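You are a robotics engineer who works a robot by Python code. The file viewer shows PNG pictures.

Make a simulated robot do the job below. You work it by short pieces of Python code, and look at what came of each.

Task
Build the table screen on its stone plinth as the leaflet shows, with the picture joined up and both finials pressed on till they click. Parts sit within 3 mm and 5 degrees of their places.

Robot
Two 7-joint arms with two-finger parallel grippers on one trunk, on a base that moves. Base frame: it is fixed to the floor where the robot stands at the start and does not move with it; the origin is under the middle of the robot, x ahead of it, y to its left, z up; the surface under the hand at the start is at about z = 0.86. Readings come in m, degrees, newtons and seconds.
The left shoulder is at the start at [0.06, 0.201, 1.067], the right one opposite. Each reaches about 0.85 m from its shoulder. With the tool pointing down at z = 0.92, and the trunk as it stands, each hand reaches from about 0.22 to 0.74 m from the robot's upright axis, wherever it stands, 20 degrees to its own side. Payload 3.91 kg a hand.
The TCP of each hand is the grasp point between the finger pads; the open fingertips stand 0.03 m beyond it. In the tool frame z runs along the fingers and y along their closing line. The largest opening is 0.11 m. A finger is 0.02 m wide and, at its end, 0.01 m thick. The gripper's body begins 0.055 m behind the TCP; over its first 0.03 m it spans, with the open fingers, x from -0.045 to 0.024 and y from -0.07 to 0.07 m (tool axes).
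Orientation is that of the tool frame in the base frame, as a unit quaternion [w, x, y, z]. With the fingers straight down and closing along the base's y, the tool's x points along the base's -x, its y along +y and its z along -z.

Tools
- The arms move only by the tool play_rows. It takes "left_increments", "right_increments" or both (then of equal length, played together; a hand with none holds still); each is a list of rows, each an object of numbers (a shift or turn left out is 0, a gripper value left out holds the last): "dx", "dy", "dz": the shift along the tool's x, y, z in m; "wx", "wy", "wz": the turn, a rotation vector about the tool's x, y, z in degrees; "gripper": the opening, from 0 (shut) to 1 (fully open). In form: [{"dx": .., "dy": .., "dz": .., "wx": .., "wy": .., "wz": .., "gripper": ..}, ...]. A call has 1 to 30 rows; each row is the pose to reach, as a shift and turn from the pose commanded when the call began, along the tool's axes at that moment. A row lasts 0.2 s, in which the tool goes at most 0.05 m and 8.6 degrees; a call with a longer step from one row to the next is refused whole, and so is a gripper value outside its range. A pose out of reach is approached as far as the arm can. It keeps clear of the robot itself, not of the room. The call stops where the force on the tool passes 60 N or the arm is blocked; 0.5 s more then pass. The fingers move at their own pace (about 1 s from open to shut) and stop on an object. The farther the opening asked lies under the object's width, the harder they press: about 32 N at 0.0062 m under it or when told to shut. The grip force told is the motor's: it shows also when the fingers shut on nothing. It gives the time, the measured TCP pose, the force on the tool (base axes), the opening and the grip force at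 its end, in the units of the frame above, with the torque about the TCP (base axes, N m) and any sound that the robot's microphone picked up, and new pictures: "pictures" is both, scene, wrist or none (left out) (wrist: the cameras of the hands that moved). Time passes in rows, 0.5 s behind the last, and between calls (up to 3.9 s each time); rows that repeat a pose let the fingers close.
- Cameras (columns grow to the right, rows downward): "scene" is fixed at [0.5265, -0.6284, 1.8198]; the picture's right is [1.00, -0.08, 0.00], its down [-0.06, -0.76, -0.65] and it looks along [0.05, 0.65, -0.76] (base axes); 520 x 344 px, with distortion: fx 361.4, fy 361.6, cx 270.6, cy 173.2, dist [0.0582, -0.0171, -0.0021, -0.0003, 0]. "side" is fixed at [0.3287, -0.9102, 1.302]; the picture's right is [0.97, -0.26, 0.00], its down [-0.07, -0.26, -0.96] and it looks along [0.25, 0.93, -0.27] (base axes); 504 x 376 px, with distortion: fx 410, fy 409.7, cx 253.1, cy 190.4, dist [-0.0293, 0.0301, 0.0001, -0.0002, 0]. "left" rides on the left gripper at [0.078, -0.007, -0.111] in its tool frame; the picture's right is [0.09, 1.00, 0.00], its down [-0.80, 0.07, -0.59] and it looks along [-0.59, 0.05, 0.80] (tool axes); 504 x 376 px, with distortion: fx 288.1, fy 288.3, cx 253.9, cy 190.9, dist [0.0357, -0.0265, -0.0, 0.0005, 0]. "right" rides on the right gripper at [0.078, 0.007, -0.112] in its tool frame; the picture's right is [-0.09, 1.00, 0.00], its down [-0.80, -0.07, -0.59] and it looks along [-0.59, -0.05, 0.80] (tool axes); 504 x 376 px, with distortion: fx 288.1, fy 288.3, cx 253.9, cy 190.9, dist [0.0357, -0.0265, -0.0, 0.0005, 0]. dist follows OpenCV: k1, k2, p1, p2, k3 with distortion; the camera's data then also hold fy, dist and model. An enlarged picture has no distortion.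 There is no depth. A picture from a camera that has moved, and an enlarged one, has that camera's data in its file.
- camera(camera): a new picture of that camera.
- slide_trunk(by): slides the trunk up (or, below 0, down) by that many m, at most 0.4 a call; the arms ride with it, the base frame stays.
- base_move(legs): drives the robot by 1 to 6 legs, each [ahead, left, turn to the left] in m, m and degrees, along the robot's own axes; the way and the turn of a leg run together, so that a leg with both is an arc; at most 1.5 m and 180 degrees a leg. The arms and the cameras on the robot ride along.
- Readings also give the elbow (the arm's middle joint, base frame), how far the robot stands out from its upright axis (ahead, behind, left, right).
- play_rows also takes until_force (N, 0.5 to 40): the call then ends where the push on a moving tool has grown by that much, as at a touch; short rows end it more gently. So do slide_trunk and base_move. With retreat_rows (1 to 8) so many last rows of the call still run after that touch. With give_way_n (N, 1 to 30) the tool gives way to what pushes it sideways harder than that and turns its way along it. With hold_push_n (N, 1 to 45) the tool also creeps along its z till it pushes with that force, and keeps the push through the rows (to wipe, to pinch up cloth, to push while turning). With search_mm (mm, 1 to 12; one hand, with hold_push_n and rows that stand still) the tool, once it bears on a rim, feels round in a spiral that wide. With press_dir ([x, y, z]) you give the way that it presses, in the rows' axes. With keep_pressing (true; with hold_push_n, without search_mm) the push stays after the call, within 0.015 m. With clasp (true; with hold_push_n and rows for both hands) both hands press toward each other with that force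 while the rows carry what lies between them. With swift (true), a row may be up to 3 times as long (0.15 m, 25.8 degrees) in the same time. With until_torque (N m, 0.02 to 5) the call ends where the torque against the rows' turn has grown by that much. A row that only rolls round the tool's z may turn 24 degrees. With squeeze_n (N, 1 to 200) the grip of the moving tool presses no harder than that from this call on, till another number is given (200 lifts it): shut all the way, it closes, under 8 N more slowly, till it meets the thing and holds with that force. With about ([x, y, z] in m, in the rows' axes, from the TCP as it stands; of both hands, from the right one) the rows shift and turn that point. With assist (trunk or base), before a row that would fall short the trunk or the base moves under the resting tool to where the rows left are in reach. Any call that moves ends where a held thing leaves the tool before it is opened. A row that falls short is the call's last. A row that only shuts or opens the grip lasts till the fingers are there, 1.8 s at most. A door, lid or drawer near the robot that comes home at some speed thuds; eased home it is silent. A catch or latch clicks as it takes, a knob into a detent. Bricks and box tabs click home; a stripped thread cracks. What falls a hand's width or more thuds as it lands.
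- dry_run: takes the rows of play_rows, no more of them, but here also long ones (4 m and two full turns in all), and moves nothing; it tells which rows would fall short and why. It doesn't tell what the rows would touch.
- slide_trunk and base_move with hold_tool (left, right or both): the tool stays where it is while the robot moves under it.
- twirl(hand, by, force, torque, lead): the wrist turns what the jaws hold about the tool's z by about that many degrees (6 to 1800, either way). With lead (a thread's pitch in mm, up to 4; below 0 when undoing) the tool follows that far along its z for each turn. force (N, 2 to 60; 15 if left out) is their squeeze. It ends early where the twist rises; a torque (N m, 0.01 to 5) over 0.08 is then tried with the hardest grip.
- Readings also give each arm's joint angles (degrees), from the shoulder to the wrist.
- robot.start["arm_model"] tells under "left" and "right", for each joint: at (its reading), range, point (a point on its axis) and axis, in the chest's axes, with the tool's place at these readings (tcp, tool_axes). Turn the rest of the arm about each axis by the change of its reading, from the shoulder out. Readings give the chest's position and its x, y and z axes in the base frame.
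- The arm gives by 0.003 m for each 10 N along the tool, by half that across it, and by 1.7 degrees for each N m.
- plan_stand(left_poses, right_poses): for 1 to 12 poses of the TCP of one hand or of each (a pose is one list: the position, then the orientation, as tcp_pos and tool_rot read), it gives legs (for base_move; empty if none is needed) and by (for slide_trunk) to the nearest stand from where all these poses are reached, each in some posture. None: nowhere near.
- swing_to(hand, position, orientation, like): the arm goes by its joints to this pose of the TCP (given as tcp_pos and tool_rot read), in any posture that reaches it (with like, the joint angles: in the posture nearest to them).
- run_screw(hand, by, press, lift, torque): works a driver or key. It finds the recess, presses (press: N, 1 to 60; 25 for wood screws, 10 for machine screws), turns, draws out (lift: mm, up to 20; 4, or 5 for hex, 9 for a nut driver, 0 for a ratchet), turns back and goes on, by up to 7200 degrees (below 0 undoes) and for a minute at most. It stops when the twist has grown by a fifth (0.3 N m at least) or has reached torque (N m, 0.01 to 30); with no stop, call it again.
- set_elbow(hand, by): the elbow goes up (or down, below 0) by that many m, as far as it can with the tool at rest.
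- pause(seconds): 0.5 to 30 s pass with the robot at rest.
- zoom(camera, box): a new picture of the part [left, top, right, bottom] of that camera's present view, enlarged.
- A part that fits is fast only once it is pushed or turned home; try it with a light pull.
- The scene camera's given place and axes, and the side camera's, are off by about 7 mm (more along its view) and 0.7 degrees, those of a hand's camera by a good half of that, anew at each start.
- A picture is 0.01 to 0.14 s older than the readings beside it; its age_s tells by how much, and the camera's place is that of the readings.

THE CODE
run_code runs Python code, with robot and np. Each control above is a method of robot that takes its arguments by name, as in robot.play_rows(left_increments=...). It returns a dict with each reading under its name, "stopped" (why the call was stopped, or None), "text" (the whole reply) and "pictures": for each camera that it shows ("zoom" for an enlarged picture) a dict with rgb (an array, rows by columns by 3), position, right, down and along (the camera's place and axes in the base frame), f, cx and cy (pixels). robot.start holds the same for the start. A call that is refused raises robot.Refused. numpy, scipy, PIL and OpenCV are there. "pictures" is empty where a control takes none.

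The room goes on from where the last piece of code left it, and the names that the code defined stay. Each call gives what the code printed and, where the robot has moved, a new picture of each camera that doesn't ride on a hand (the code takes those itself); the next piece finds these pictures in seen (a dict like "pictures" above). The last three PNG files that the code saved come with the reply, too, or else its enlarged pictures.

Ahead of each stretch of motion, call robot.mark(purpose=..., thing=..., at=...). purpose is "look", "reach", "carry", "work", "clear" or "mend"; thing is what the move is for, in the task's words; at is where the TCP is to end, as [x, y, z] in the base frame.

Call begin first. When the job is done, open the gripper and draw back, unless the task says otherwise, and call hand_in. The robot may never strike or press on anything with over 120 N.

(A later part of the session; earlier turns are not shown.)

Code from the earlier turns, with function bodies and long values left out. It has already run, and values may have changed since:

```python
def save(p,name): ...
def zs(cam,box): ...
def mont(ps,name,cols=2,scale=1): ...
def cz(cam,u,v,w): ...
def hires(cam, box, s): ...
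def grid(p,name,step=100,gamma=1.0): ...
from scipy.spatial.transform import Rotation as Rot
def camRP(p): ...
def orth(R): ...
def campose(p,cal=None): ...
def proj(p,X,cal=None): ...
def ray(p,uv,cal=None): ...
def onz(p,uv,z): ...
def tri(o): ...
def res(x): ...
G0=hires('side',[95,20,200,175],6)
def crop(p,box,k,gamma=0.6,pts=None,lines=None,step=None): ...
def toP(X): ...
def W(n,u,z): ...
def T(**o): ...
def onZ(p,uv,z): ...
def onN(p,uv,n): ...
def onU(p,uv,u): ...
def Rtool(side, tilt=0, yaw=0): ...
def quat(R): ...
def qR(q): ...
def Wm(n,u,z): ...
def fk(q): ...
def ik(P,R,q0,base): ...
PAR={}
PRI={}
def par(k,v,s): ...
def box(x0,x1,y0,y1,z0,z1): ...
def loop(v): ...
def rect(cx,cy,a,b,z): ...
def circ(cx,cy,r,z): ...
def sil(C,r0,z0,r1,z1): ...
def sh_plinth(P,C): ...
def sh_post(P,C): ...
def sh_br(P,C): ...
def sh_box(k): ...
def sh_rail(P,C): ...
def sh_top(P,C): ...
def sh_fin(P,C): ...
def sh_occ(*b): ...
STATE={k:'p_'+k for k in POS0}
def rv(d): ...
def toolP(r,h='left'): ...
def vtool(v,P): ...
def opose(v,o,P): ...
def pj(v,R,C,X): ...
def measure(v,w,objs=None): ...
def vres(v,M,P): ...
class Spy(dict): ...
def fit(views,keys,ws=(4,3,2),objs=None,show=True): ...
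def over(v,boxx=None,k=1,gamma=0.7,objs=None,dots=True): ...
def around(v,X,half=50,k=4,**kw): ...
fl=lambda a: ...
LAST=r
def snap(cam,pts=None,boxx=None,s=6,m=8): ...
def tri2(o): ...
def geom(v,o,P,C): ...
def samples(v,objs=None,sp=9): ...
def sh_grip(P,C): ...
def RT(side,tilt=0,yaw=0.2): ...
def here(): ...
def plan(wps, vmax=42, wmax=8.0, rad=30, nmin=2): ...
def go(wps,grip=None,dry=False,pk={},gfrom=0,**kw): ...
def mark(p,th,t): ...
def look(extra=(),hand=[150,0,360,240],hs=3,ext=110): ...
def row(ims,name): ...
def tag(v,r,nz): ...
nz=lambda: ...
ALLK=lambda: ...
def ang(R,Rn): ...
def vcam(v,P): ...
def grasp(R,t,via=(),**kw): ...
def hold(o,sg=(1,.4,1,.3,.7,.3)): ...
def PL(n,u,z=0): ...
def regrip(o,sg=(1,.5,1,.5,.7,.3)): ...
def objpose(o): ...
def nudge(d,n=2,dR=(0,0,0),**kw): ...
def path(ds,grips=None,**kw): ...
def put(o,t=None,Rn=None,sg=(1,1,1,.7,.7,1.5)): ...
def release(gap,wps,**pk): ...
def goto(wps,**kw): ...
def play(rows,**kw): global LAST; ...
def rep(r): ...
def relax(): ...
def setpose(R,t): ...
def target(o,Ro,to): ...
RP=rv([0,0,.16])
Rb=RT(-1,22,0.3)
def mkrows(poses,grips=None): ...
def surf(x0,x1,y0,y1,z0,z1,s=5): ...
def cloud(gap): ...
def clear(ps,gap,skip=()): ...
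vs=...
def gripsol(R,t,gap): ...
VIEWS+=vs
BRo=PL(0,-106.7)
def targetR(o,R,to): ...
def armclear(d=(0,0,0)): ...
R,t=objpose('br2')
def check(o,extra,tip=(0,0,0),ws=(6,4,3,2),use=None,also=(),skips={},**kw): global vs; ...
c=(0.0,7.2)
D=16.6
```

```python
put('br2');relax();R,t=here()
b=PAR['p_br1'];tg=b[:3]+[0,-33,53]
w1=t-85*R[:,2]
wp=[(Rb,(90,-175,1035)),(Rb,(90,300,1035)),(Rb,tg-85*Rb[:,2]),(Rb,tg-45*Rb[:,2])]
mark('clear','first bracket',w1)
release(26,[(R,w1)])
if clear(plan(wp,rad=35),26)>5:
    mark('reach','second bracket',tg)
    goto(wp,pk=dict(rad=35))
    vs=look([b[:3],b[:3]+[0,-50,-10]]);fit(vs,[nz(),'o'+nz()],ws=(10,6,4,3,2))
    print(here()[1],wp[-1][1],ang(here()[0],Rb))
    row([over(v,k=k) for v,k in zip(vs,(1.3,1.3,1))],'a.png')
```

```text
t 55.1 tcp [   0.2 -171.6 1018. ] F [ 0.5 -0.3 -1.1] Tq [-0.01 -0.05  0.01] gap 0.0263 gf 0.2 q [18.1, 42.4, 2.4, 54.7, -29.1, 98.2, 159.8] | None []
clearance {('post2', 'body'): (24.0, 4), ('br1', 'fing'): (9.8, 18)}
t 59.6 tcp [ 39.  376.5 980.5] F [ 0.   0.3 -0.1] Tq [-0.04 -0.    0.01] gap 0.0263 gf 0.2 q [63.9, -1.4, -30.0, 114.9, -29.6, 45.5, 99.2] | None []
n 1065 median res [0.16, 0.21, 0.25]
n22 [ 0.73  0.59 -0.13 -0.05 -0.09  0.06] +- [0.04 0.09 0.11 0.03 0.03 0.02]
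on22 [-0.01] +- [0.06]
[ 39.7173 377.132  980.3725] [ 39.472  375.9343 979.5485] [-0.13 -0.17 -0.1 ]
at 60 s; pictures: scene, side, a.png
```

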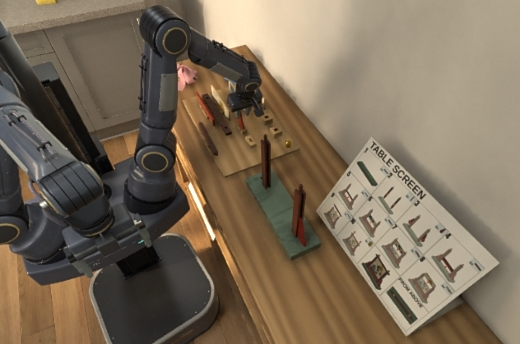

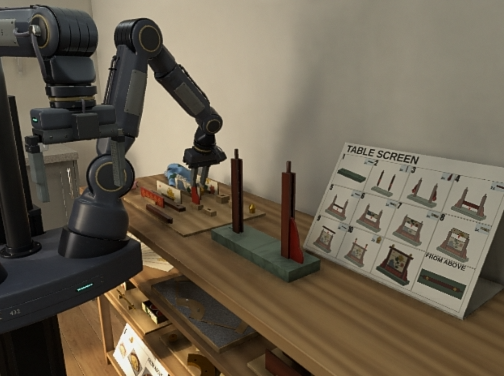

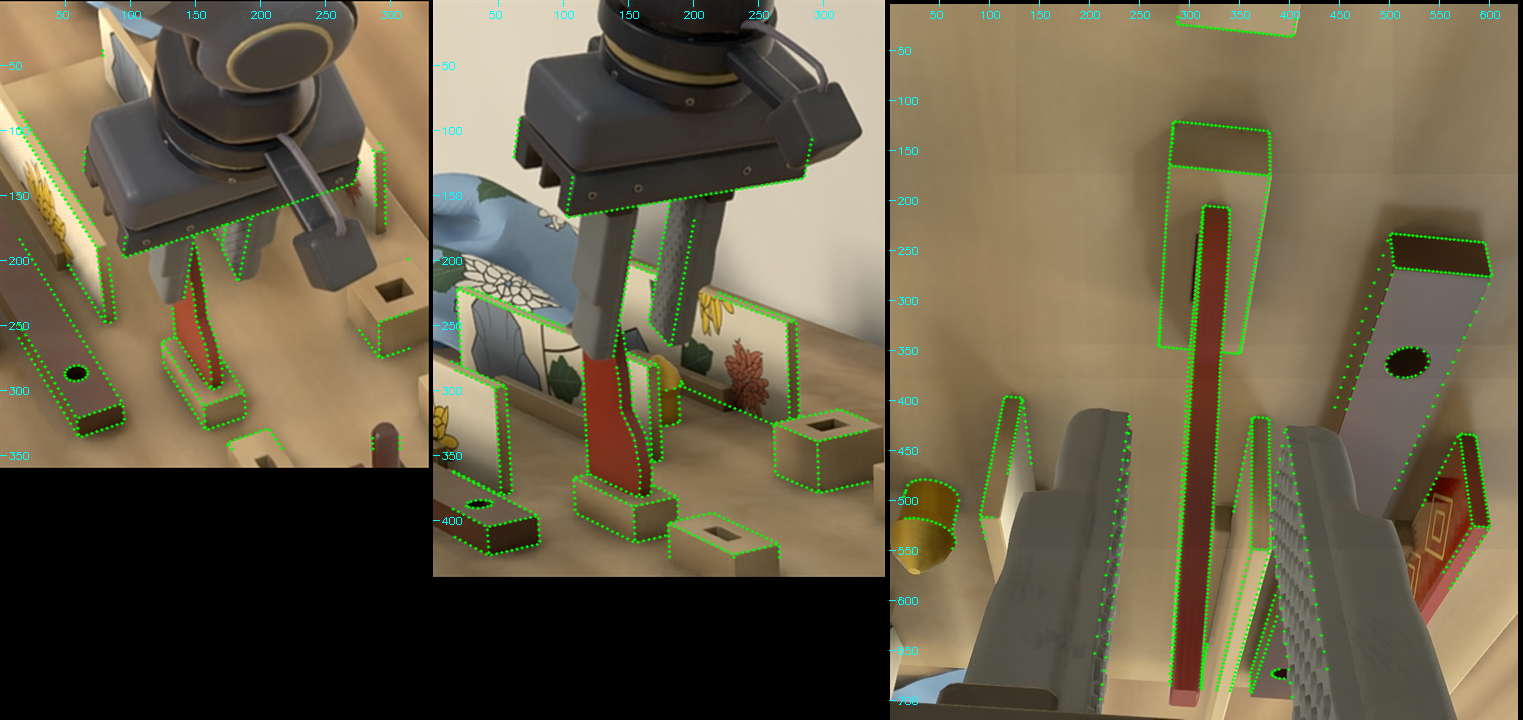

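```python
VIEWS+=vs
relax();grasp(Rb,tg);setpose(Rb,tg);hold('br1')
check('br1',[b[:3],b[:3]+[0,-50,-10]])
t=here()[1];relax()
BLo=PL(0,106.7)
Rg,tg=targetR('br1',RT(1,22,0.1),BLo+[0,10,18.5])
wp=[(here()[0],t+[0,0,50]),(RT(-1,22,-90),(35,300,990)),(Rg,(tg[0],tg[1]+35,975)),(Rg,tg)]
ps=[(here()[0],t+[0,0,3])]+plan(wp,rad=22,vmax=36,wmax=8.3);print(len(ps))
cl=clear(ps,6);dr=robot.dry_run(left_increments=mkrows(ps))['text'];print(dr)
if cl>8 and dr.startswith('every'):
    mark('carry','second bracket',tg+[0,-10,-18.5])
    play(mkrows(ps));setpose(*ps[-1])
    check('br1',[BLo+[-50,60,0],BLo+[40,0,0],BLo+[-30,-30,0],BLo+[0,0,230]],[(0,-26.45,-13.7),(0,0,100)],also=['post1'],ws=(10,6,4,3,2),hs=4)
    print(PL(0,133.2))
row([over(v,k=k) for v,k in zip(vs,(1,1,1))],'a.png')
```

```text
t 61.4 tcp [ 40.  393.2 939.1] F [-0.3  0.6 -0.7] Tq [ 0.    0.   -0.02] gap 0.0052 gf 32.1 q [66.8, 6.2, -32.6, 116.1, -25.9, 35.6, 95.7] | None []
g_br1_24 [-10.7425  -0.1728  61.5026   0.       0.       0.    ]
n 782 median res [0.15, 0.22, 0.23]
n24 [ 0.67  0.79 -0.67  0.02  0.09  0.11] +- [0.07 0.08 0.09 0.05 0.06 0.03]
on24 [-0.06] +- [0.1]
g_br1_24b [-9.95 -0.04 62.09  0.04 -0.18  0.14] +- [0.31 0.14 0.44 0.13 0.6  0.17]
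tool [ 40.65 394.03 938.43] br1 [0.12 0.05 0.26] [ 40.53 426.46 884.55] tip [ 40.53 426.46 884.55]
28
clearance {('post1', 'fing'): (15.6, 27), ('post1', 'body'): (16.1, 27)}
every row is in reach
t 67.5 tcp [ -3.2 147.4 959.7] F [ 0.4  1.  -0.7] Tq [ 0.03 -0.   -0.01] gap 0.0054 gf 32.1 q [-17.6, -36.0, -70.9, 125.8, -35.9, 44.3, -47.9] | None []
n 1101 median res [0.17, 0.18, 0.13]
n25 [-0.16 -0.13 -0.22  0.15  0.11 -0.04] +- [0.08 0.11 0.1  0.08 0.06 0.04]
on25 [-0.16] +- [0.07]
g_br1_25b [-10.03  -0.08  62.11   0.09  -0.04   0.12] +- [0.15 0.09 0.25 0.1  0.33 0.17]
q_post1_13 [ -2.96  99.15 888.     0.06  -0.03   0.24] +- [0.1  0.2  0.17 0.11 0.07 0.28]
tool [ -3.34 147.23 959.48] br1 [0.23 0.13 0.23] [ -3.41 114.92 905.49] tip [[  -3.54  141.43  891.9 ]
 [  -3.19  114.52 1005.49]]
[ -2.8562 132.1257 887.4065]
at 67 s; pictures: scene, side, a.png
```

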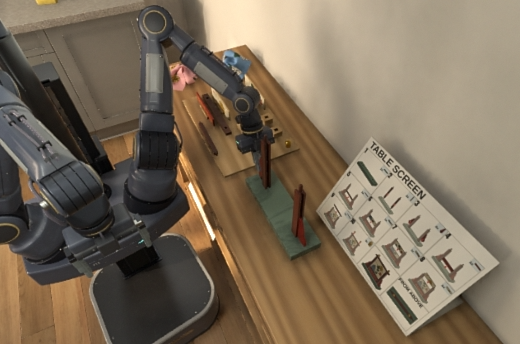

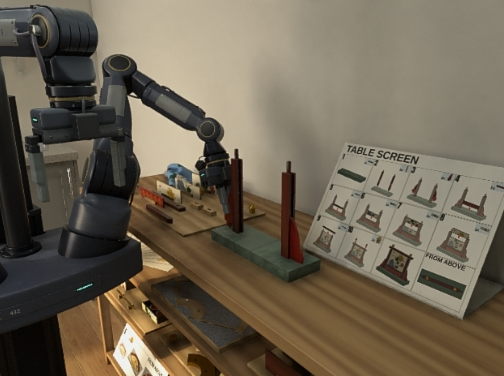

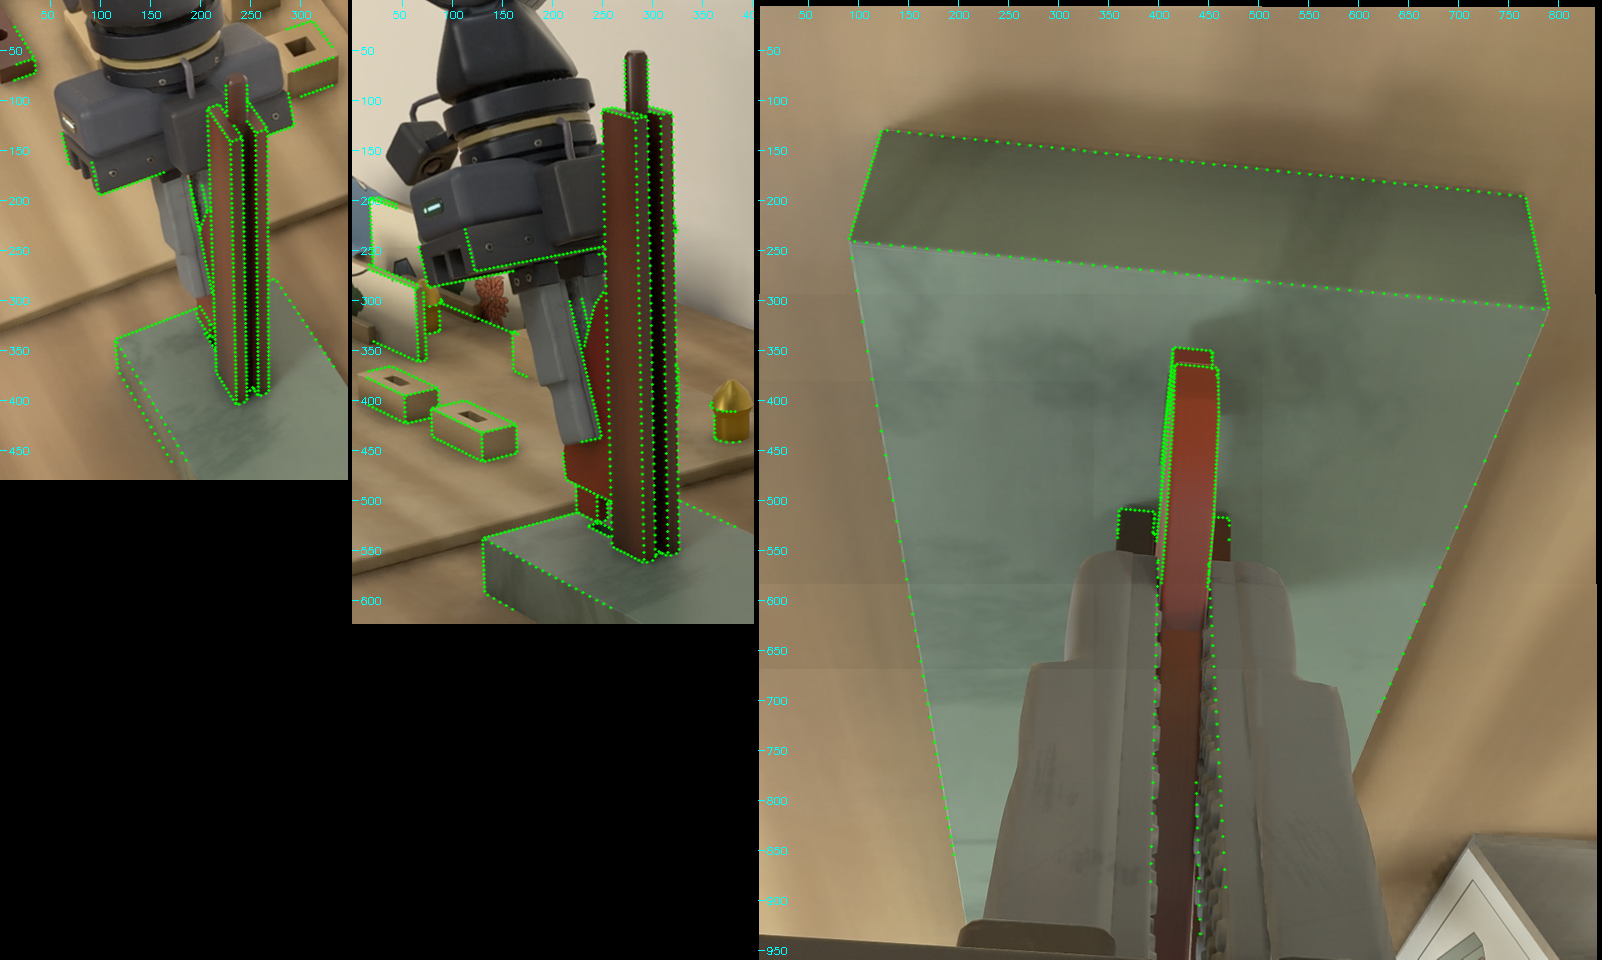

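```python
VIEWS+=vs
path([(0.4,-1.5,0),(0.45,-4,-.5),(0.5,-7,-1.5),(0.5,-9.0,-2.7)])
ex=[BLo+[-50,60,0],BLo+[40,0,0],BLo+[-30,-30,0],BLo+[0,0,230]]
check('br1',ex,[(0,-26.45,-13.7),(0,0,100)],also=['post1'],hs=4)
R,t=objpose('br1');e=PL(0,133.3)-(t+R@[0,-26.45,-13.7]);print(e)
if np.abs(e[:2]).max()<0.9 and np.abs(PAR[STATE['post1']][3:5]).max()<0.4:
    c=e[:2];D=t[2]-887.4
    path([(*c,-.4),(*c,-1.2),(*c,-2.5),(*c,-5),(*c,-9),(*c,-D+3),(*c,-D+1),(*c,-D),(*c,-D-1),(*c,-D-2),(*c,-D-3)],until_force=6)
    check('br1',ex,[(0,-26.45,-13.7),(0,0,100)],also=['post1'],hs=3)
row([over(v,dots=False) for v in vs],'a.png')
```

```text
t 68.7 tcp [ -3.3 138.  956.6] F [ 0.1 -0.2  0.5] Tq [0.01 0.01 0.  ] gap 0.0054 gf 32.0 q [-19.9, -34.6, -72.3, 125.8, -35.7, 42.8, -46.8] | None []
n 1072 median res [0.18, 0.18, 0.16]
n26 [ 0.16 -0.54  0.17  0.04  0.13 -0.  ] +- [0.08 0.11 0.09 0.09 0.06 0.04]
on26 [-0.2] +- [0.07]
g_br1_26b [-10.16  -0.07  62.73   0.21  -0.59   0.02] +- [0.19 0.09 0.39 0.11 0.38 0.18]
q_post1_13 [ -2.99  98.8  887.97   0.07  -0.02   0.16] +- [0.09 0.2  0.16 0.11 0.07 0.29]
tool [ -3.12 137.44 956.77] br1 [-0.42  0.29  0.31] [ -3.18 104.68 902.32] tip [[  -3.4   131.03  888.43]
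 [  -2.68  105.42 1002.32]]
[ 0.5413  1.1949 -1.0192]
at 69 s; pictures: scene, side, a.png
```

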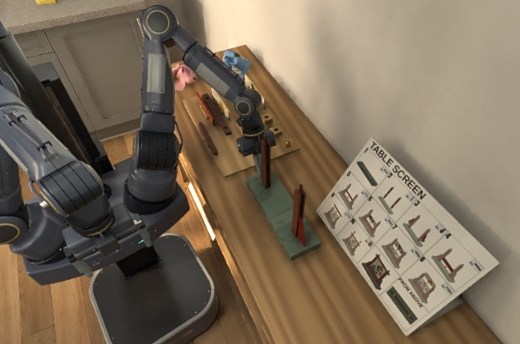

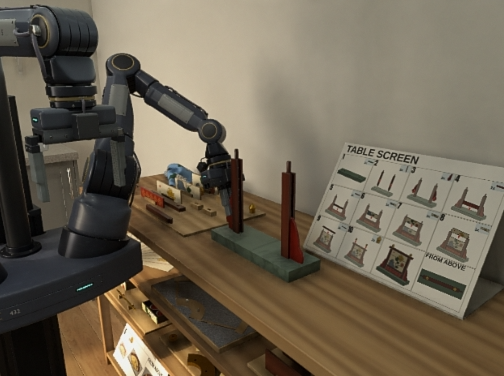

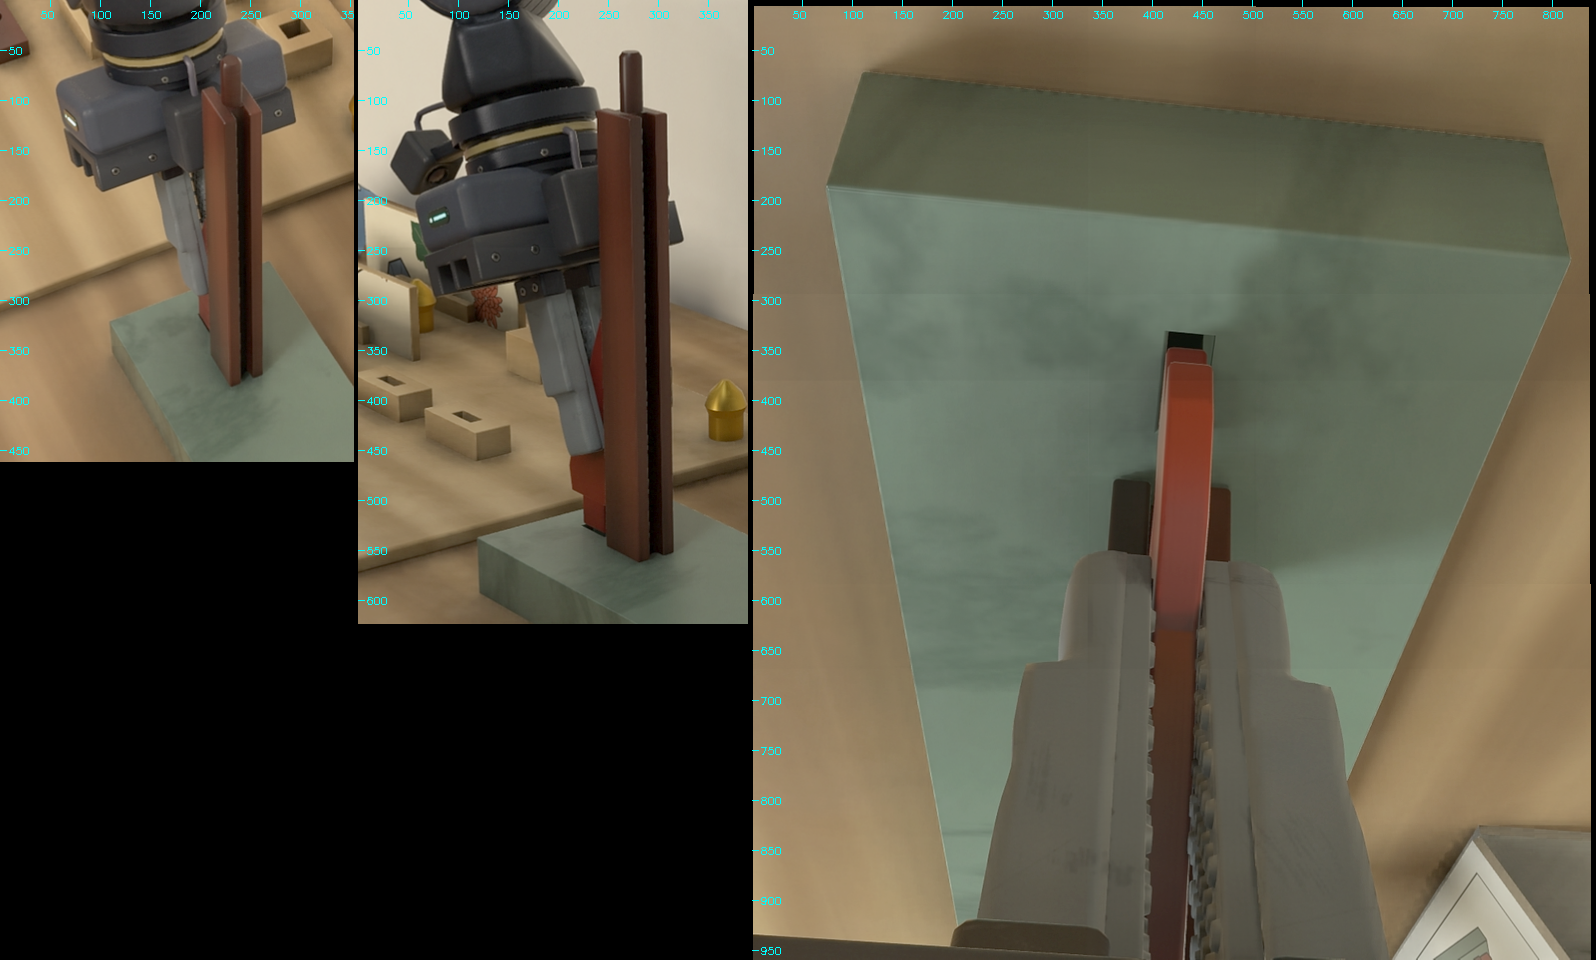

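```python
c=(0.5,1.05);D=t[2]-887.4
path([(*c,0),(*c,-.5),(*c,-1.3),(*c,-2.5),(*c,-5),(*c,-9),(*c,-D+3),(*c,-D+1),(*c,-D),(*c,-D-1),(*c,-D-2),(*c,-D-3)],until_force=6)
check('br1',ex,[(0,-26.45,-13.7),(0,0,100)],also=['post1'],hs=3)
row([over(v,dots=False) for v in vs],'a.png')
```

```text
t 71.8 tcp [ -1.3 138.6 941.2] F [-0.8 -0.8  0.2] Tq [-0.06  0.02 -0.02] gap 0.0054 gf 31.8 q [-22.7, -34.4, -77.2, 126.4, -37.0, 39.9, -47.2] | stopped in row 12 (left hand): the force on the tool changed by as much as was asked; the commanded pose now lies on the row's line, as far along as the tool got []
n 999 median res [0.18, 0.18, 0.19]
n27 [-1.14 -0.05  0.51  0.15  0.04 -0.04] +- [0.08 0.09 0.09 0.09 0.06 0.05]
on27 [-0.31] +- [0.09]
g_br1_27b [-10.13  -0.1   62.75   0.11  -0.34   0.16] +- [0.49 0.15 0.37 0.14 0.42 0.18]
q_post1_13 [ -2.93  98.71 888.22   0.15   0.08  -0.12] +- [0.22 0.33 0.2  0.13 0.08 0.34]
tool [ -2.45 138.52 941.71] br1 [-0.06  0.06  0.18] [ -2.46 105.89 887.17] tip [[ -2.56 132.32 873.44]
 [ -2.36 105.99 987.17]]
at 72 s; pictures: scene, side, a.png
```

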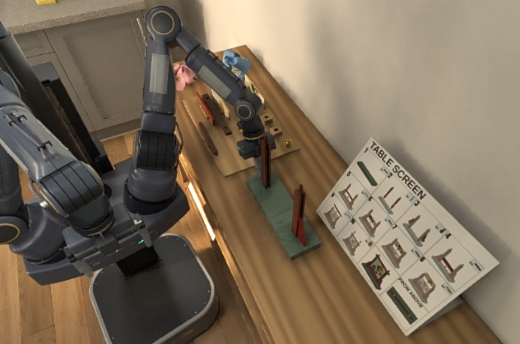

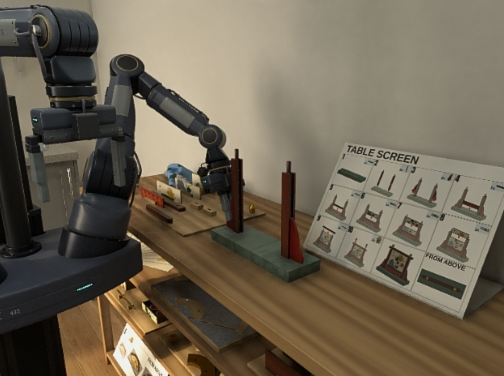

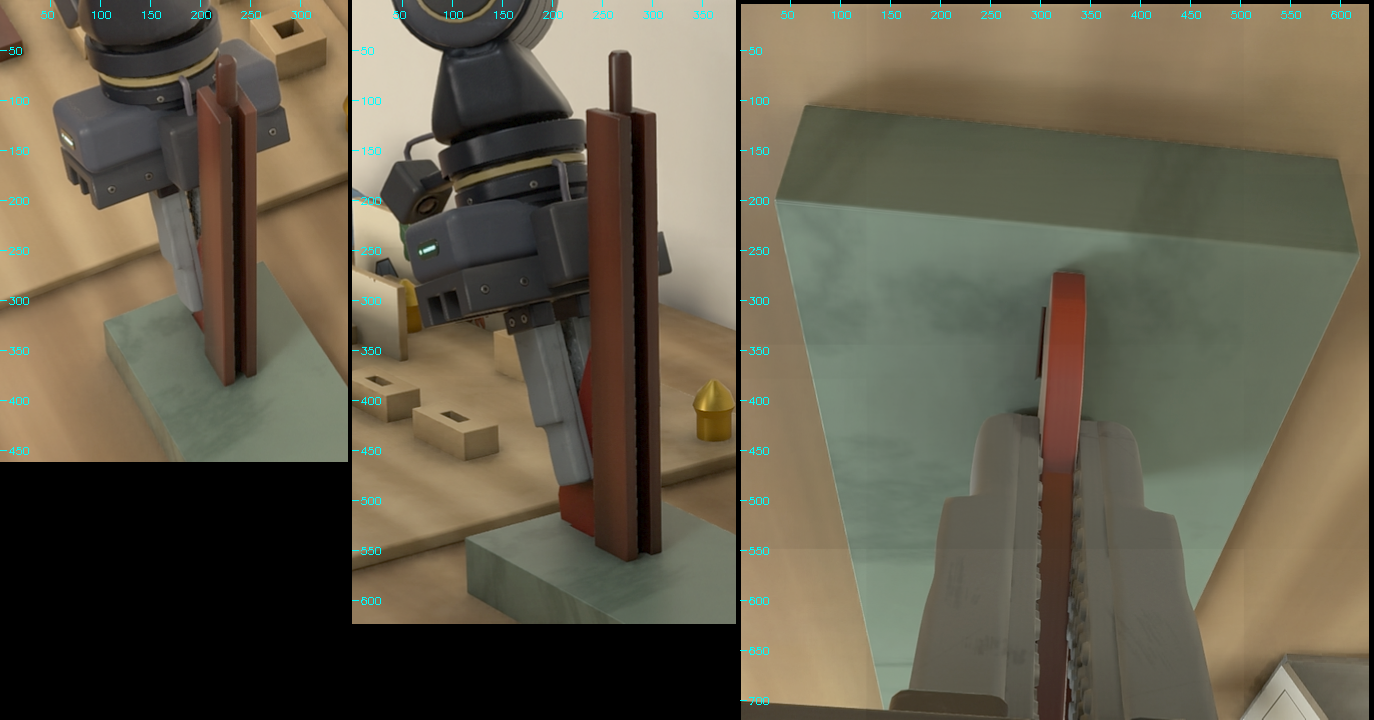

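```python
Rr,tr=toolP(robot.start,'right')
def ontool(v,uv,R_,t_,y):
    R,C=vcam(v,PAR);d=R@np.array([(uv[0]-v['cx'])/v['f'],(uv[1]-v['cy'])/v['f'],1]);C=R_.T@(C-t_);d=R_.T@d;return np.round(C+d*(y-C[1])/d[1],1)
for uv,y in [((130,386),-6),((130,386),20),((177,440),-6),((182,345),7),((568,520),-18),((327,385),0),((527,385),0),((530,150),0),((430,38),0)]: print(uv,y,ontool(G0,uv,Rr,tr,y))
fit(VIEWS,[k for k in ALLK() if k[0] in 'dpc' or any(k in (v['nz'],'o'+v['nz']) or k in v['state'].values() for v in VIEWS)],ws=(3,2),show=[k for k in ALLK() if k[0] in 'dpc'])
```

```text
(130, 386) -6 [  99.8   -6.  -128.5]
(130, 386) 20 [ 101.2   20.  -127.9]
(177, 440) -6 [  86.    -6.  -110.1]
(182, 345) 7 [  81.8    7.  -141.7]
(568, 520) -18 [-46.2 -18.  -79.4]
(327, 385) 0 [  33.8    0.  -127.5]
(527, 385) 0 [ -36.1    0.  -126.2]
(530, 150) 0 [ -41.8    0.  -206.1]
(430, 38) 0 [  -9.8    0.  -242.3]
n 11789 median res [0.13, 0.16, 0.14, 0.16, 0.1, 0.19, 0.11, 0.05, 0.42, 0.17, 0.14, 0.19, 0.14, 0.13, 0.15, 0.23, 0.14, 0.17, 0.17, 0.18, 0.18, 0.19, 0.17, 0.15, 0.14, 0.2, 0.2, 0.17, 0.17, 0.13]
d_plinth [100.   320.37  27.49 100.13  14.6   12.65 133.18   6.83  18.94] +- [0.12 0.36 0.1  0.13 0.14 0.12]
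d_post [ 19.56  25.28 203.5    6.96  11.5    4.95  26.02  13.33  11.43  20.97] +- [0.04 0.07 0.25 0.04 1.   0.04]
d_br [  5.74 100.06 -35.07 -17.69  13.66] +- [0.03 0.21 0.23 0.27 0.24]
d_bro [-43.41   0.   -45.44  11.54 -41.3   26.2  -30.92  35.85 -31.49  46.5  -24.91  71.43 -16.12  92.16  -8.24 100.  ] +- [0.18 1.   0.22 0.65 0.37 0.59]
d_apron [  5.27 186.85  35.95] +- [0.07 0.33 0.28]
d_s1 [  5.55 186.1   45.48] +- [0.1  0.29 0.25]
d_s2 [  5.5  186.37  53.39] +- [0.1  0.29 0.39]
d_s3 [  5.36 186.37  49.7 ] +- [0.06 0.29 0.2 ]
d_rail [ 15.29 170.49  14.39   5.78 186.09] +- [0.07 0.42 0.21 0.2  0.41]
d_top [ 23.86 260.22  12.63 100.24   5.67] +- [0.09 0.33 0.11 0.15 0.06]
d_fin [ 9.4  14.   11.5  18.13 32.  ] +- [0.09 1.5  0.12 0.17 1.5 ]
d_hp [35.65 35.85 23.92] +- [0.13 0.16 0.16]
d_hb [21.47 51.86 15.89] +- [0.07 0.11 0.13]
p_plinth [ -2.3   -1.18 887.13   0.01  -0.     0.23] +- [0.33 0.36 0.4  0.02 0.02 0.06]
p_post1 [144.66 400.48 892.41   0.    -0.     0.42] +- [0.38 0.39 0.42 0.02 0.02 0.16]
p_post2 [145.2  320.45 892.28  -0.01  -0.     0.31] +- [0.35 0.36 0.42 0.02 0.02 0.15]
p_br1 [ 39.39 425.97 884.37   0.    -0.01   0.25] +- [0.39 0.4  0.42 0.02 0.06 0.12]
p_br2 [ 39.91 345.86 884.41  -0.    -0.06   0.07] +- [0.35 0.35 0.42 0.02 0.06 0.11]
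p_apron [-49.52 559.83 868.24  -0.     0.41   0.29] +- [0.5  0.52 0.49 0.02 0.21 0.07]
p_s1 [ 93.72 560.74 868.3   -0.     0.04   0.38] +- [0.5  0.52 0.48 0.02 0.21 0.07]
p_s2 [168.88 561.05 868.48   0.01  -0.02   0.29] +- [0.53 0.53 0.57 0.02 0.24 0.07]
p_s3 [ 16.78 560.38 868.21  -0.    -0.13   0.34] +- [0.48 0.51 0.45 0.02 0.13 0.06]
p_rail [-95.31 407.08 869.19   0.    -0.    -0.5 ] +- [0.4  0.42 0.47 0.02 0.02 0.07]
p_top [-16.91 526.46 868.42  -0.01  -0.     0.26] +- [0.45 0.48 0.43 0.02 0.02 0.06]
p_fin1 [156.64 244.54 868.01  -0.    -0.     0.  ] +- [0.37 0.39 0.44 0.02 0.02 2.  ]
p_fin2 [129.11 524.51 867.96   0.    -0.     0.  ] +- [0.5  0.68 0.51 0.02 0.02 2.  ]
p_hp1 [144.77 400.51 868.11   0.    -0.     0.7 ] +- [0.4  0.41 0.45 0.02 0.02 0.34]
p_hp2 [145.13 320.46 868.05   0.     0.     0.32] +- [0.36 0.37 0.45 0.02 0.02 0.3 ]
p_hb1 [ 39.61 399.88 868.19   0.     0.     0.25] +- [0.37 0.39 0.43 0.02 0.02 0.15]
p_hb2 [ 40.   319.83 868.18   0.     0.     0.39] +- [0.33 0.34 0.43 0.02 0.02 0.14]
c_scene [-9.11 -0.64 -3.34 -0.32 -0.6  -0.43] +- [0.85 0.68 1.28 0.03 0.04 0.04]
c_side [-0.19 -2.3  -7.07 -0.58 -0.27  0.38] +- [1.08 0.59 1.3  0.02 0.05 0.02]
c_left [-1.83 -1.59  0.69 -0.35  0.14 -0.18] +- [0.1  0.2  0.27 0.05 0.04 0.04]
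c_right [-2.75 -2.27  0.95 -0.02  0.04 -0.35] +- [0.63 0.79 0.54 0.08 0.06 0.05]
d_grip [  9.72  10.    30.    22.29  55.56 -55.16   0.81] +- [0.05 0.1  0.23 0.1  0.09 0.26]
at 72 s; pictures: none, as the robot has not moved
```

```python
_cloud=cloud
def cloud(gap):
    c=_cloud(gap);c['cam']=np.r_[surf(30,80,-15,5,-135,-122),surf(70,102,-22,9,-143,-109)];th=np.linspace(0,2*np.pi,40)
    c['wrist']=np.concatenate([np.c_[r*np.cos(th),r*np.sin(th),np.full(40,z)] for r,z in [(38,z) for z in range(-165,-100,6)]+[(48,-170),(54,-180),(59,-190),(61,-205)]]);return c
fit(vs,[nz(),STATE['br1']],ws=(3,2),show=False)
put('br1',Rn=rv([0,0,180]));relax();R,t=here()
w1=t-85*R[:,2]
mark('clear','second bracket',w1)
release(24,[(R,w1)])
def over_part(o,name,off,zt,gap,hov=24,via=(),ztr=990):
    global vs,tg,Rp
    R,b=objpose(o);tg=b+R@[0,off,zt-30-b[2]+8]+[0,0,22];Rp=RT(1,0,PAR[STATE[o]][5])
    wp=list(via)+[(Rp,(tg[0],tg[1],ztr)),(Rp,tg+[0,0,hov])]
    ps=plan(wp,rad=35);cl=clear(ps[1:]+[(Rp,tg)],gap);dr=robot.dry_run(left_increments=mkrows(ps))['text'];print(len(ps),dr)
    if cl>2 and dr.startswith('every'):
        mark('reach',name,tg);goto(wp,pk=dict(rad=35),grip=gap)
        L=130 if o=='top' else 15 if o[0]=='f' else 95
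        vs=look([b+[0,L,0],b+[0,-L,0],b+[0,L,50]]);fit(vs,[nz(),'o'+nz()],ws=(10,6,4,3,2))
        print(here()[1],wp[-1][1],ang(here()[0],Rp))
        row([over(v,k=k) for v,k in zip(vs,(1.3,1.3,1))],'a.png')
over_part('apron','apron',-28,904.2+13,24)
```

```text
t 74.0 tcp [  -1.8  172.  1018.4] F [ 0.4 -0.6 -0.2] Tq [-0.02 -0.01  0.01] gap 0.0243 gf 0.0 q [-6.7, -40.6, -55.8, 121.2, -31.4, 58.2, -50.5] | None []
clearance {('apron', 'fing'): (9.2, 10), ('rail', 'fing'): (21.8, 11), ('top', 'fing'): (6.2, 11), ('ha', 'fing'): (6.2, 11)}
12 every row is in reach
t 77.1 tcp [-48.  533.6 939.2] F [ 0.  -0.2 -0.2] Tq [0.03 0.01 0.01] gap 0.0243 gf 0.1 q [13.5, -65.5, -76.4, 105.9, -65.1, 75.3, -91.1] | None []
n 609 median res [0.38, 0.27, 0.22]
n29 [-0.36  0.22 -0.42 -0.01  0.05 -0.01] +- [0.06 0.15 0.19 0.14 0.07 0.04]
on29 [-0.1] +- [0.07]
[-48.3332 533.8056 938.7821] [-49.1795 531.828  941.1993] [-0.1  -0.02 -0.3 ]
at 77 s; pictures: scene, side, a.png
```

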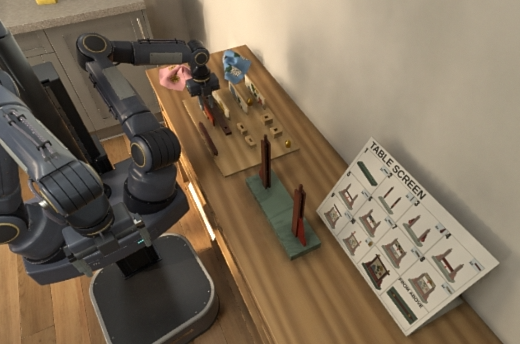

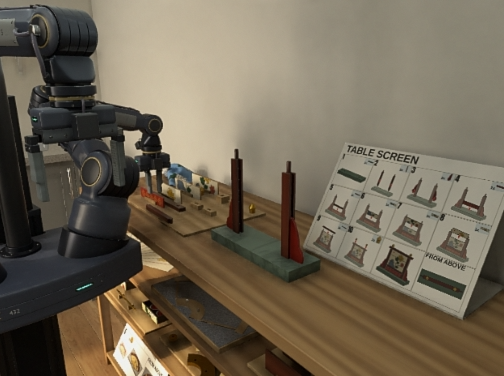

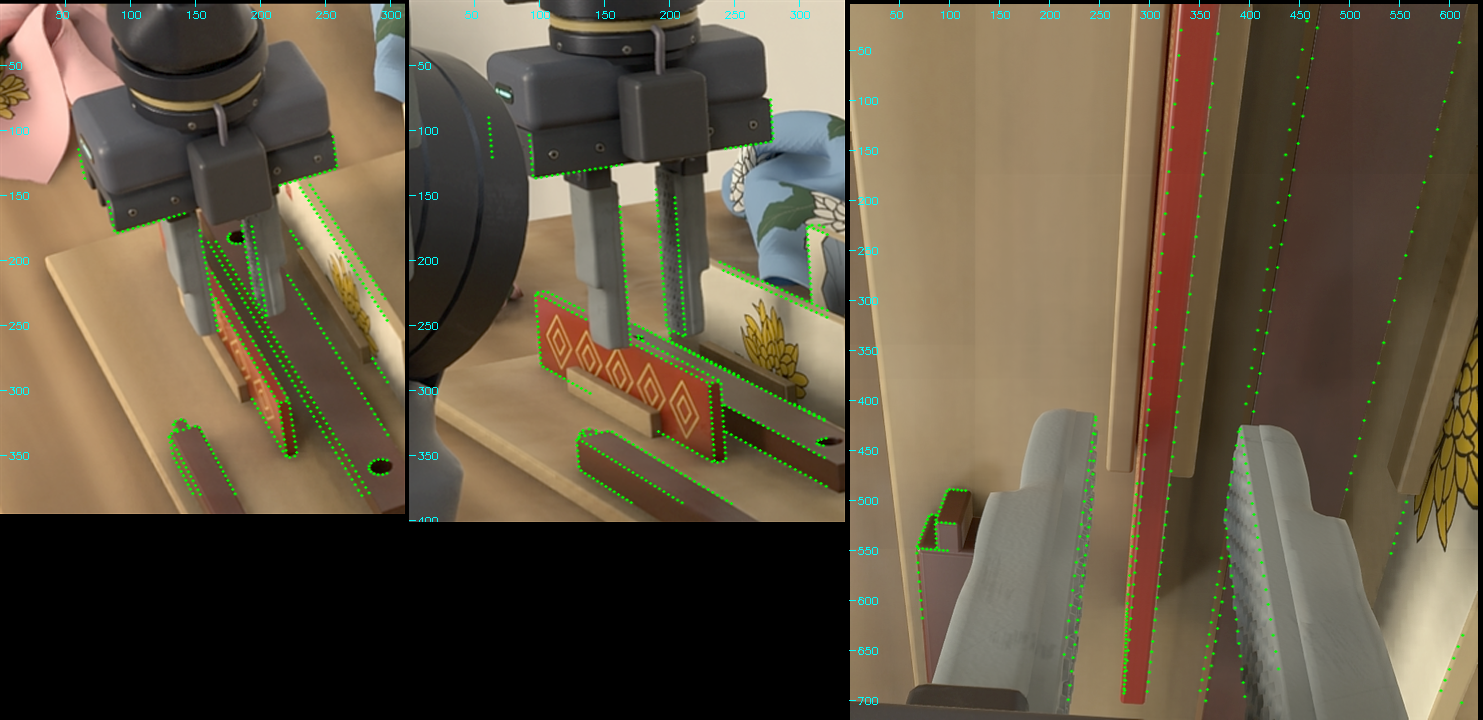

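```python
def take(o,L=95):
    global t
    R,b=objpose(o);relax();grasp(Rp,tg);setpose(Rp,tg);hold(o)
    check(o,[b+[0,L,0],b+[0,-L,0],b+[0,L,50]])
def postinfo():
    out=[]
    for o in('post1','post2'):
        R,t=objpose(o);out.append(t+R@[0,0,203.5])
    a,b=out;print('post tops',np.round(a,2),np.round(b,2),'mid',np.round((a+b)/2,2),'yaw',round(-np.degrees(np.arctan2(a[0]-b[0],a[1]-b[1])),2));return a,b
TOPS=lambda:[PL(0,115,170),PL(0,115,260),PL(0,-115,170),PL(0,-115,260)]
def carry(o,name,zb=1122,lift=45,via=None,run=True):
    global tg
    t=here()[1];Rn,bn=objpose(o);dR=RP@Rn.T;w=np.degrees(Rot.from_matrix(dR@here()[0]@RT(1,0,.16).T).as_rotvec());print('grasp angle',w)
    relax();Rg=rv([np.clip(w[0],-.5,.5),0,0])@RT(1,0,.2)
    Rg,tg=targetR(o,Rg,np.r_[PL(0,0)[:2],zb])
    wp=[(here()[0],t+[0,0,lift]),(Rg,via if via is not None else (tg[0],270,tg[2]+20)),(Rg,tg+[0,0,24]),(Rg,tg)]
    ps=[(here()[0],t+[0,0,3])]+plan(wp,rad=28,vmax=38)
    cl=clear(ps[2:],LAST['left_finger_gap']*1000);dr=robot.dry_run(left_increments=mkrows(ps))['text'];print(len(ps),dr)
    if cl>2 and dr.startswith('every') and run:
        mark('carry',name,tg);play(mkrows(ps));setpose(*ps[-1])
        check(o,TOPS(),[(0,93,0),(0,-93,0)],ws=(10,6,4,3,2),also=['post1','post2']);postinfo();armclear()
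        row([over(v,k=1) for v in vs],'a.png')
for o in('post1','post2'):
    k=STATE[o];PRI[k]=(np.r_[PL(0,100.13*(1 if o=='post1' else -1),.5),0,0,.2],np.array([.5,.5,.3,.3,.3,1.5]))
take('apron');carry('apron','apron')
```

```text
t 78.8 tcp [-49.1 530.5 919.6] F [ 0.   0.5 -0.2] Tq [-0.01  0.01  0.02] gap 0.0049 gf 32.6 q [12.3, -66.6, -79.1, 107.1, -67.2, 73.0, -90.0] | None []
g_apron_30 [28.     -0.1936 48.9612  0.      0.      0.    ]
n 515 median res [0.23, 0.2, 0.21]
n30 [-0.1   1.24 -0.53 -0.06  0.02 -0.01] +- [0.08 0.13 0.18 0.15 0.09 0.06]
on30 [-0.14] +- [0.07]
g_apron_30b [28.44 -0.08 50.74 -0.07  0.1  -0.12] +- [0.45 0.21 0.32 0.32 0.21 0.06]
tool [-49.25 531.74 919.07] apron [-0.03  0.46  0.11] [-49.43 560.07 868.27] tip [-49.43 560.07 868.27]
grasp angle [-0.0945 -0.3368 -0.1221]
clearance {}
22 every row is in reach
t 84.3 tcp [  -2.   -30.7 1172.4] F [ 0.3 -0.1 -0.7] Tq [-0.    0.02  0.01] gap 0.005 gf 32.1 q [12.8, 2.7, -10.5, 80.3, -17.9, 89.0, -32.1] | None []
n 975 median res [0.17, 0.16, 0.14]
n31 [-0.04 -0.54 -1.3  -0.04  0.09 -0.05] +- [0.09 0.13 0.11 0.07 0.02 0.05]
on31 [-0.19] +- [0.07]
g_apron_31b [28.18 -0.26 50.45  0.21  0.05  0.05] +- [0.19 0.08 0.13 0.14 0.08 0.05]
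q_post1_13 [ -2.65  98.94 887.58  -0.04  -0.02  -0.24] +- [0.17 0.29 0.17 0.12 0.08 0.26]
q_post2_6 [  -1.61 -101.34  887.64   -0.     -0.      0.74] +- [0.18 0.33 0.15 0.11 0.08 0.34]
tool [  -2.    -31.21 1171.1 ] apron [-0.05  0.8  -0.09] [  -2.4    -3.12 1120.61] tip [[  -2.25   89.88 1120.52]
 [  -2.55  -96.12 1120.69]]
post tops [  -2.72   99.08 1091.08] [  -1.61 -101.33 1091.14] mid [  -2.17   -1.12 1091.11] yaw 0.32
pin -100 to forearm axis 268.4 s 1.0
pin 100 to forearm axis 270.6 s 0.67
[-168.3424  235.883  1385.1   ] [  -1.3464  -30.8424 1376.1024]
at 84 s; pictures: scene, side, a.png
```

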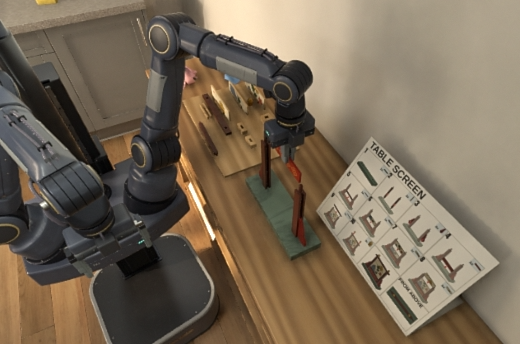

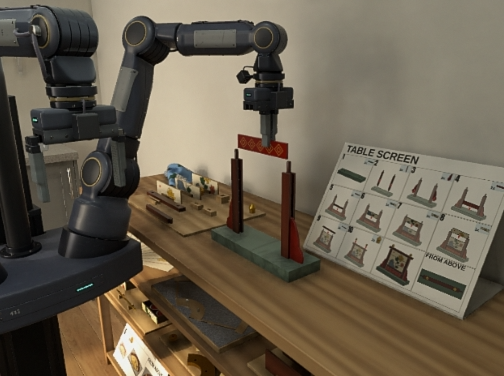

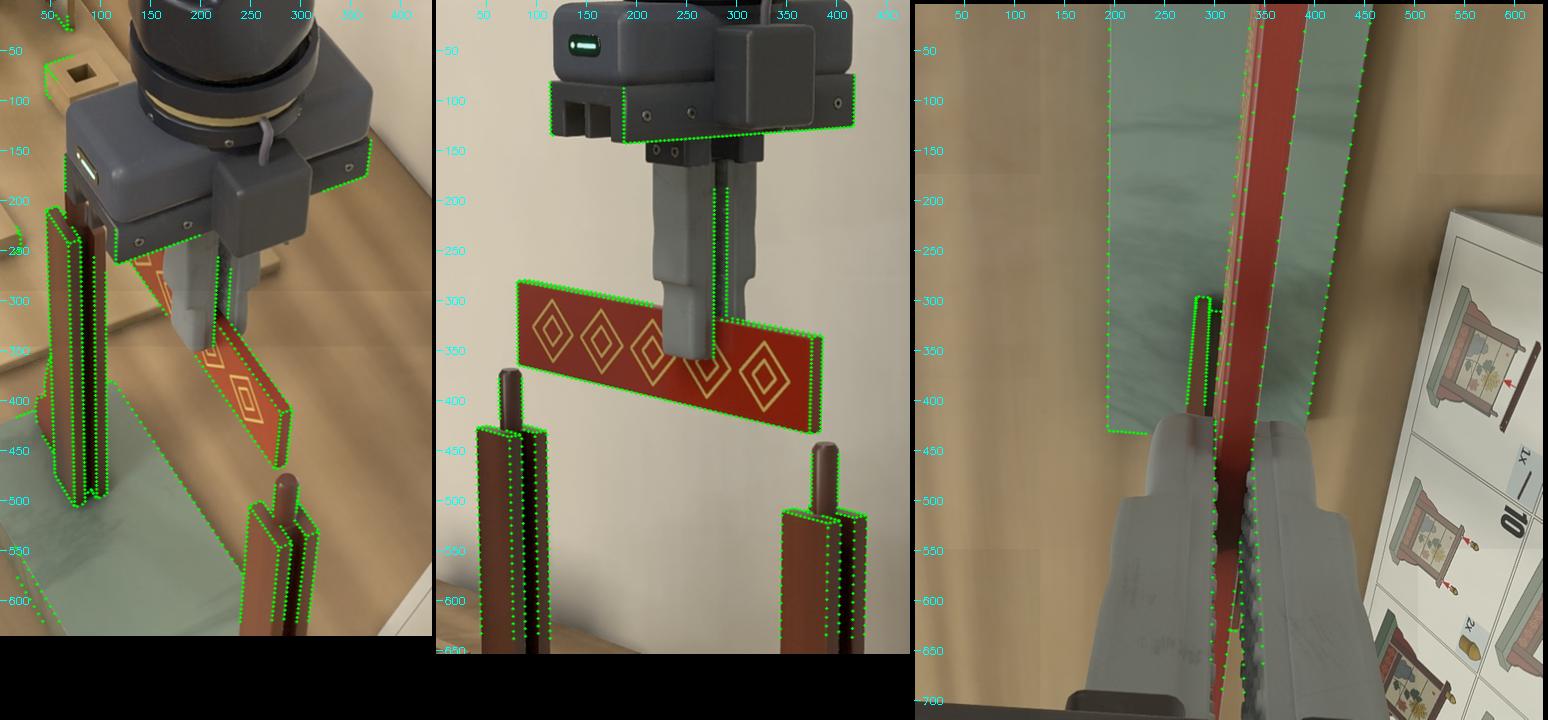

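```python
def align(o,zs,dR=None,to=None,gain=1.0,end=None,**kw):
    a,b=postinfo();mid=(a+b)/2 if to is None else np.array(to,float);yaw=-np.degrees(np.arctan2(a[0]-b[0],a[1]-b[1]))
    R,t=objpose(o);w=ang(R,np.eye(3))
    if dR is None: dR=(0,0,yaw-w[2])
    Q=rv(dR);Rt,tt=here();ps=[]
    for z in zs:
        xy=t[:2]+gain*(mid[:2]-t[:2])
        if end is not None: xy=xy+np.array(end)*(t[2]-z)/(t[2]-zs[-1])
        ps.append((Q@Rt,np.r_[xy,z]+Q@(tt-t)))
    print('corr',np.round(mid[:2]-t[:2],2),np.round(dR,2))
    r=play(mkrows(ps),**kw)
    if r['stopped'] is None: setpose(*ps[-1])
    else: setpose(ps[-1][0],np.r_[ps[-1][1][:2],toolP(r)[1][2]])
    return r
def chk(o,ex=None,show=True,**kw):
    check(o,TOPS() if ex is None else ex,[(0,93,0),(0,-93,0)],also=['post1','post2'],**kw);postinfo()
    if show: row([over(v,k=1) for v in vs],'a.png')
VIEWS+=vs
align('apron',[1120,1118,1112,1103,1096,1093.5],dR=(0,-.3,.4))
chk('apron')
a,b=postinfo();mont([around(v,X,40,5,dots=False,gamma=.55) for v in vs[:2] for X in (a,b)],'b.png')
```

```text
post tops [  -2.72   99.08 1091.08] [  -1.61 -101.33 1091.14] mid [  -2.17   -1.12 1091.11] yaw 0.32
corr [0.23 1.99] [ 0.  -0.3  0.4]
t 85.9 tcp [  -2.1  -29.8 1145. ] F [ 0.  -0.2 -0.3] Tq [-0.03 -0.01  0.  ] gap 0.005 gf 32.4 q [13.5, 2.5, -11.1, 85.2, -18.0, 83.7, -31.5] | None []
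n 929 median res [0.15, 0.16, 0.21]
n32 [-0.72  0.21  0.2  -0.09 -0.05 -0.05] +- [0.1  0.14 0.16 0.07 0.03 0.05]
on32 [-0.19] +- [0.07]
g_apron_32b [28.2  -0.3  50.16  0.23 -0.09  0.01] +- [0.2  0.08 0.18 0.14 0.09 0.06]
q_post1_13 [ -2.71  98.92 887.62  -0.    -0.03  -0.29] +- [0.17 0.29 0.19 0.14 0.1  0.27]
q_post2_6 [  -1.71 -101.4   887.68   -0.      0.      0.85] +- [0.15 0.34 0.15 0.11 0.06 0.35]
tool [  -2.87  -29.62 1145.2 ] apron [-0.31  0.37  0.45] [  -3.16   -1.62 1094.93] tip [[  -3.89   91.38 1094.42]
 [  -2.43  -94.61 1095.43]]
post tops [  -2.81   98.93 1091.12] [  -1.7  -101.4  1091.18] mid [  -2.26   -1.23 1091.15] yaw 0.32
post tops [  -2.81   98.93 1091.12] [  -1.7  -101.4  1091.18] mid [  -2.26   -1.23 1091.15] yaw 0.32
at 86 s; pictures: scene, side, a.png, b.png
```

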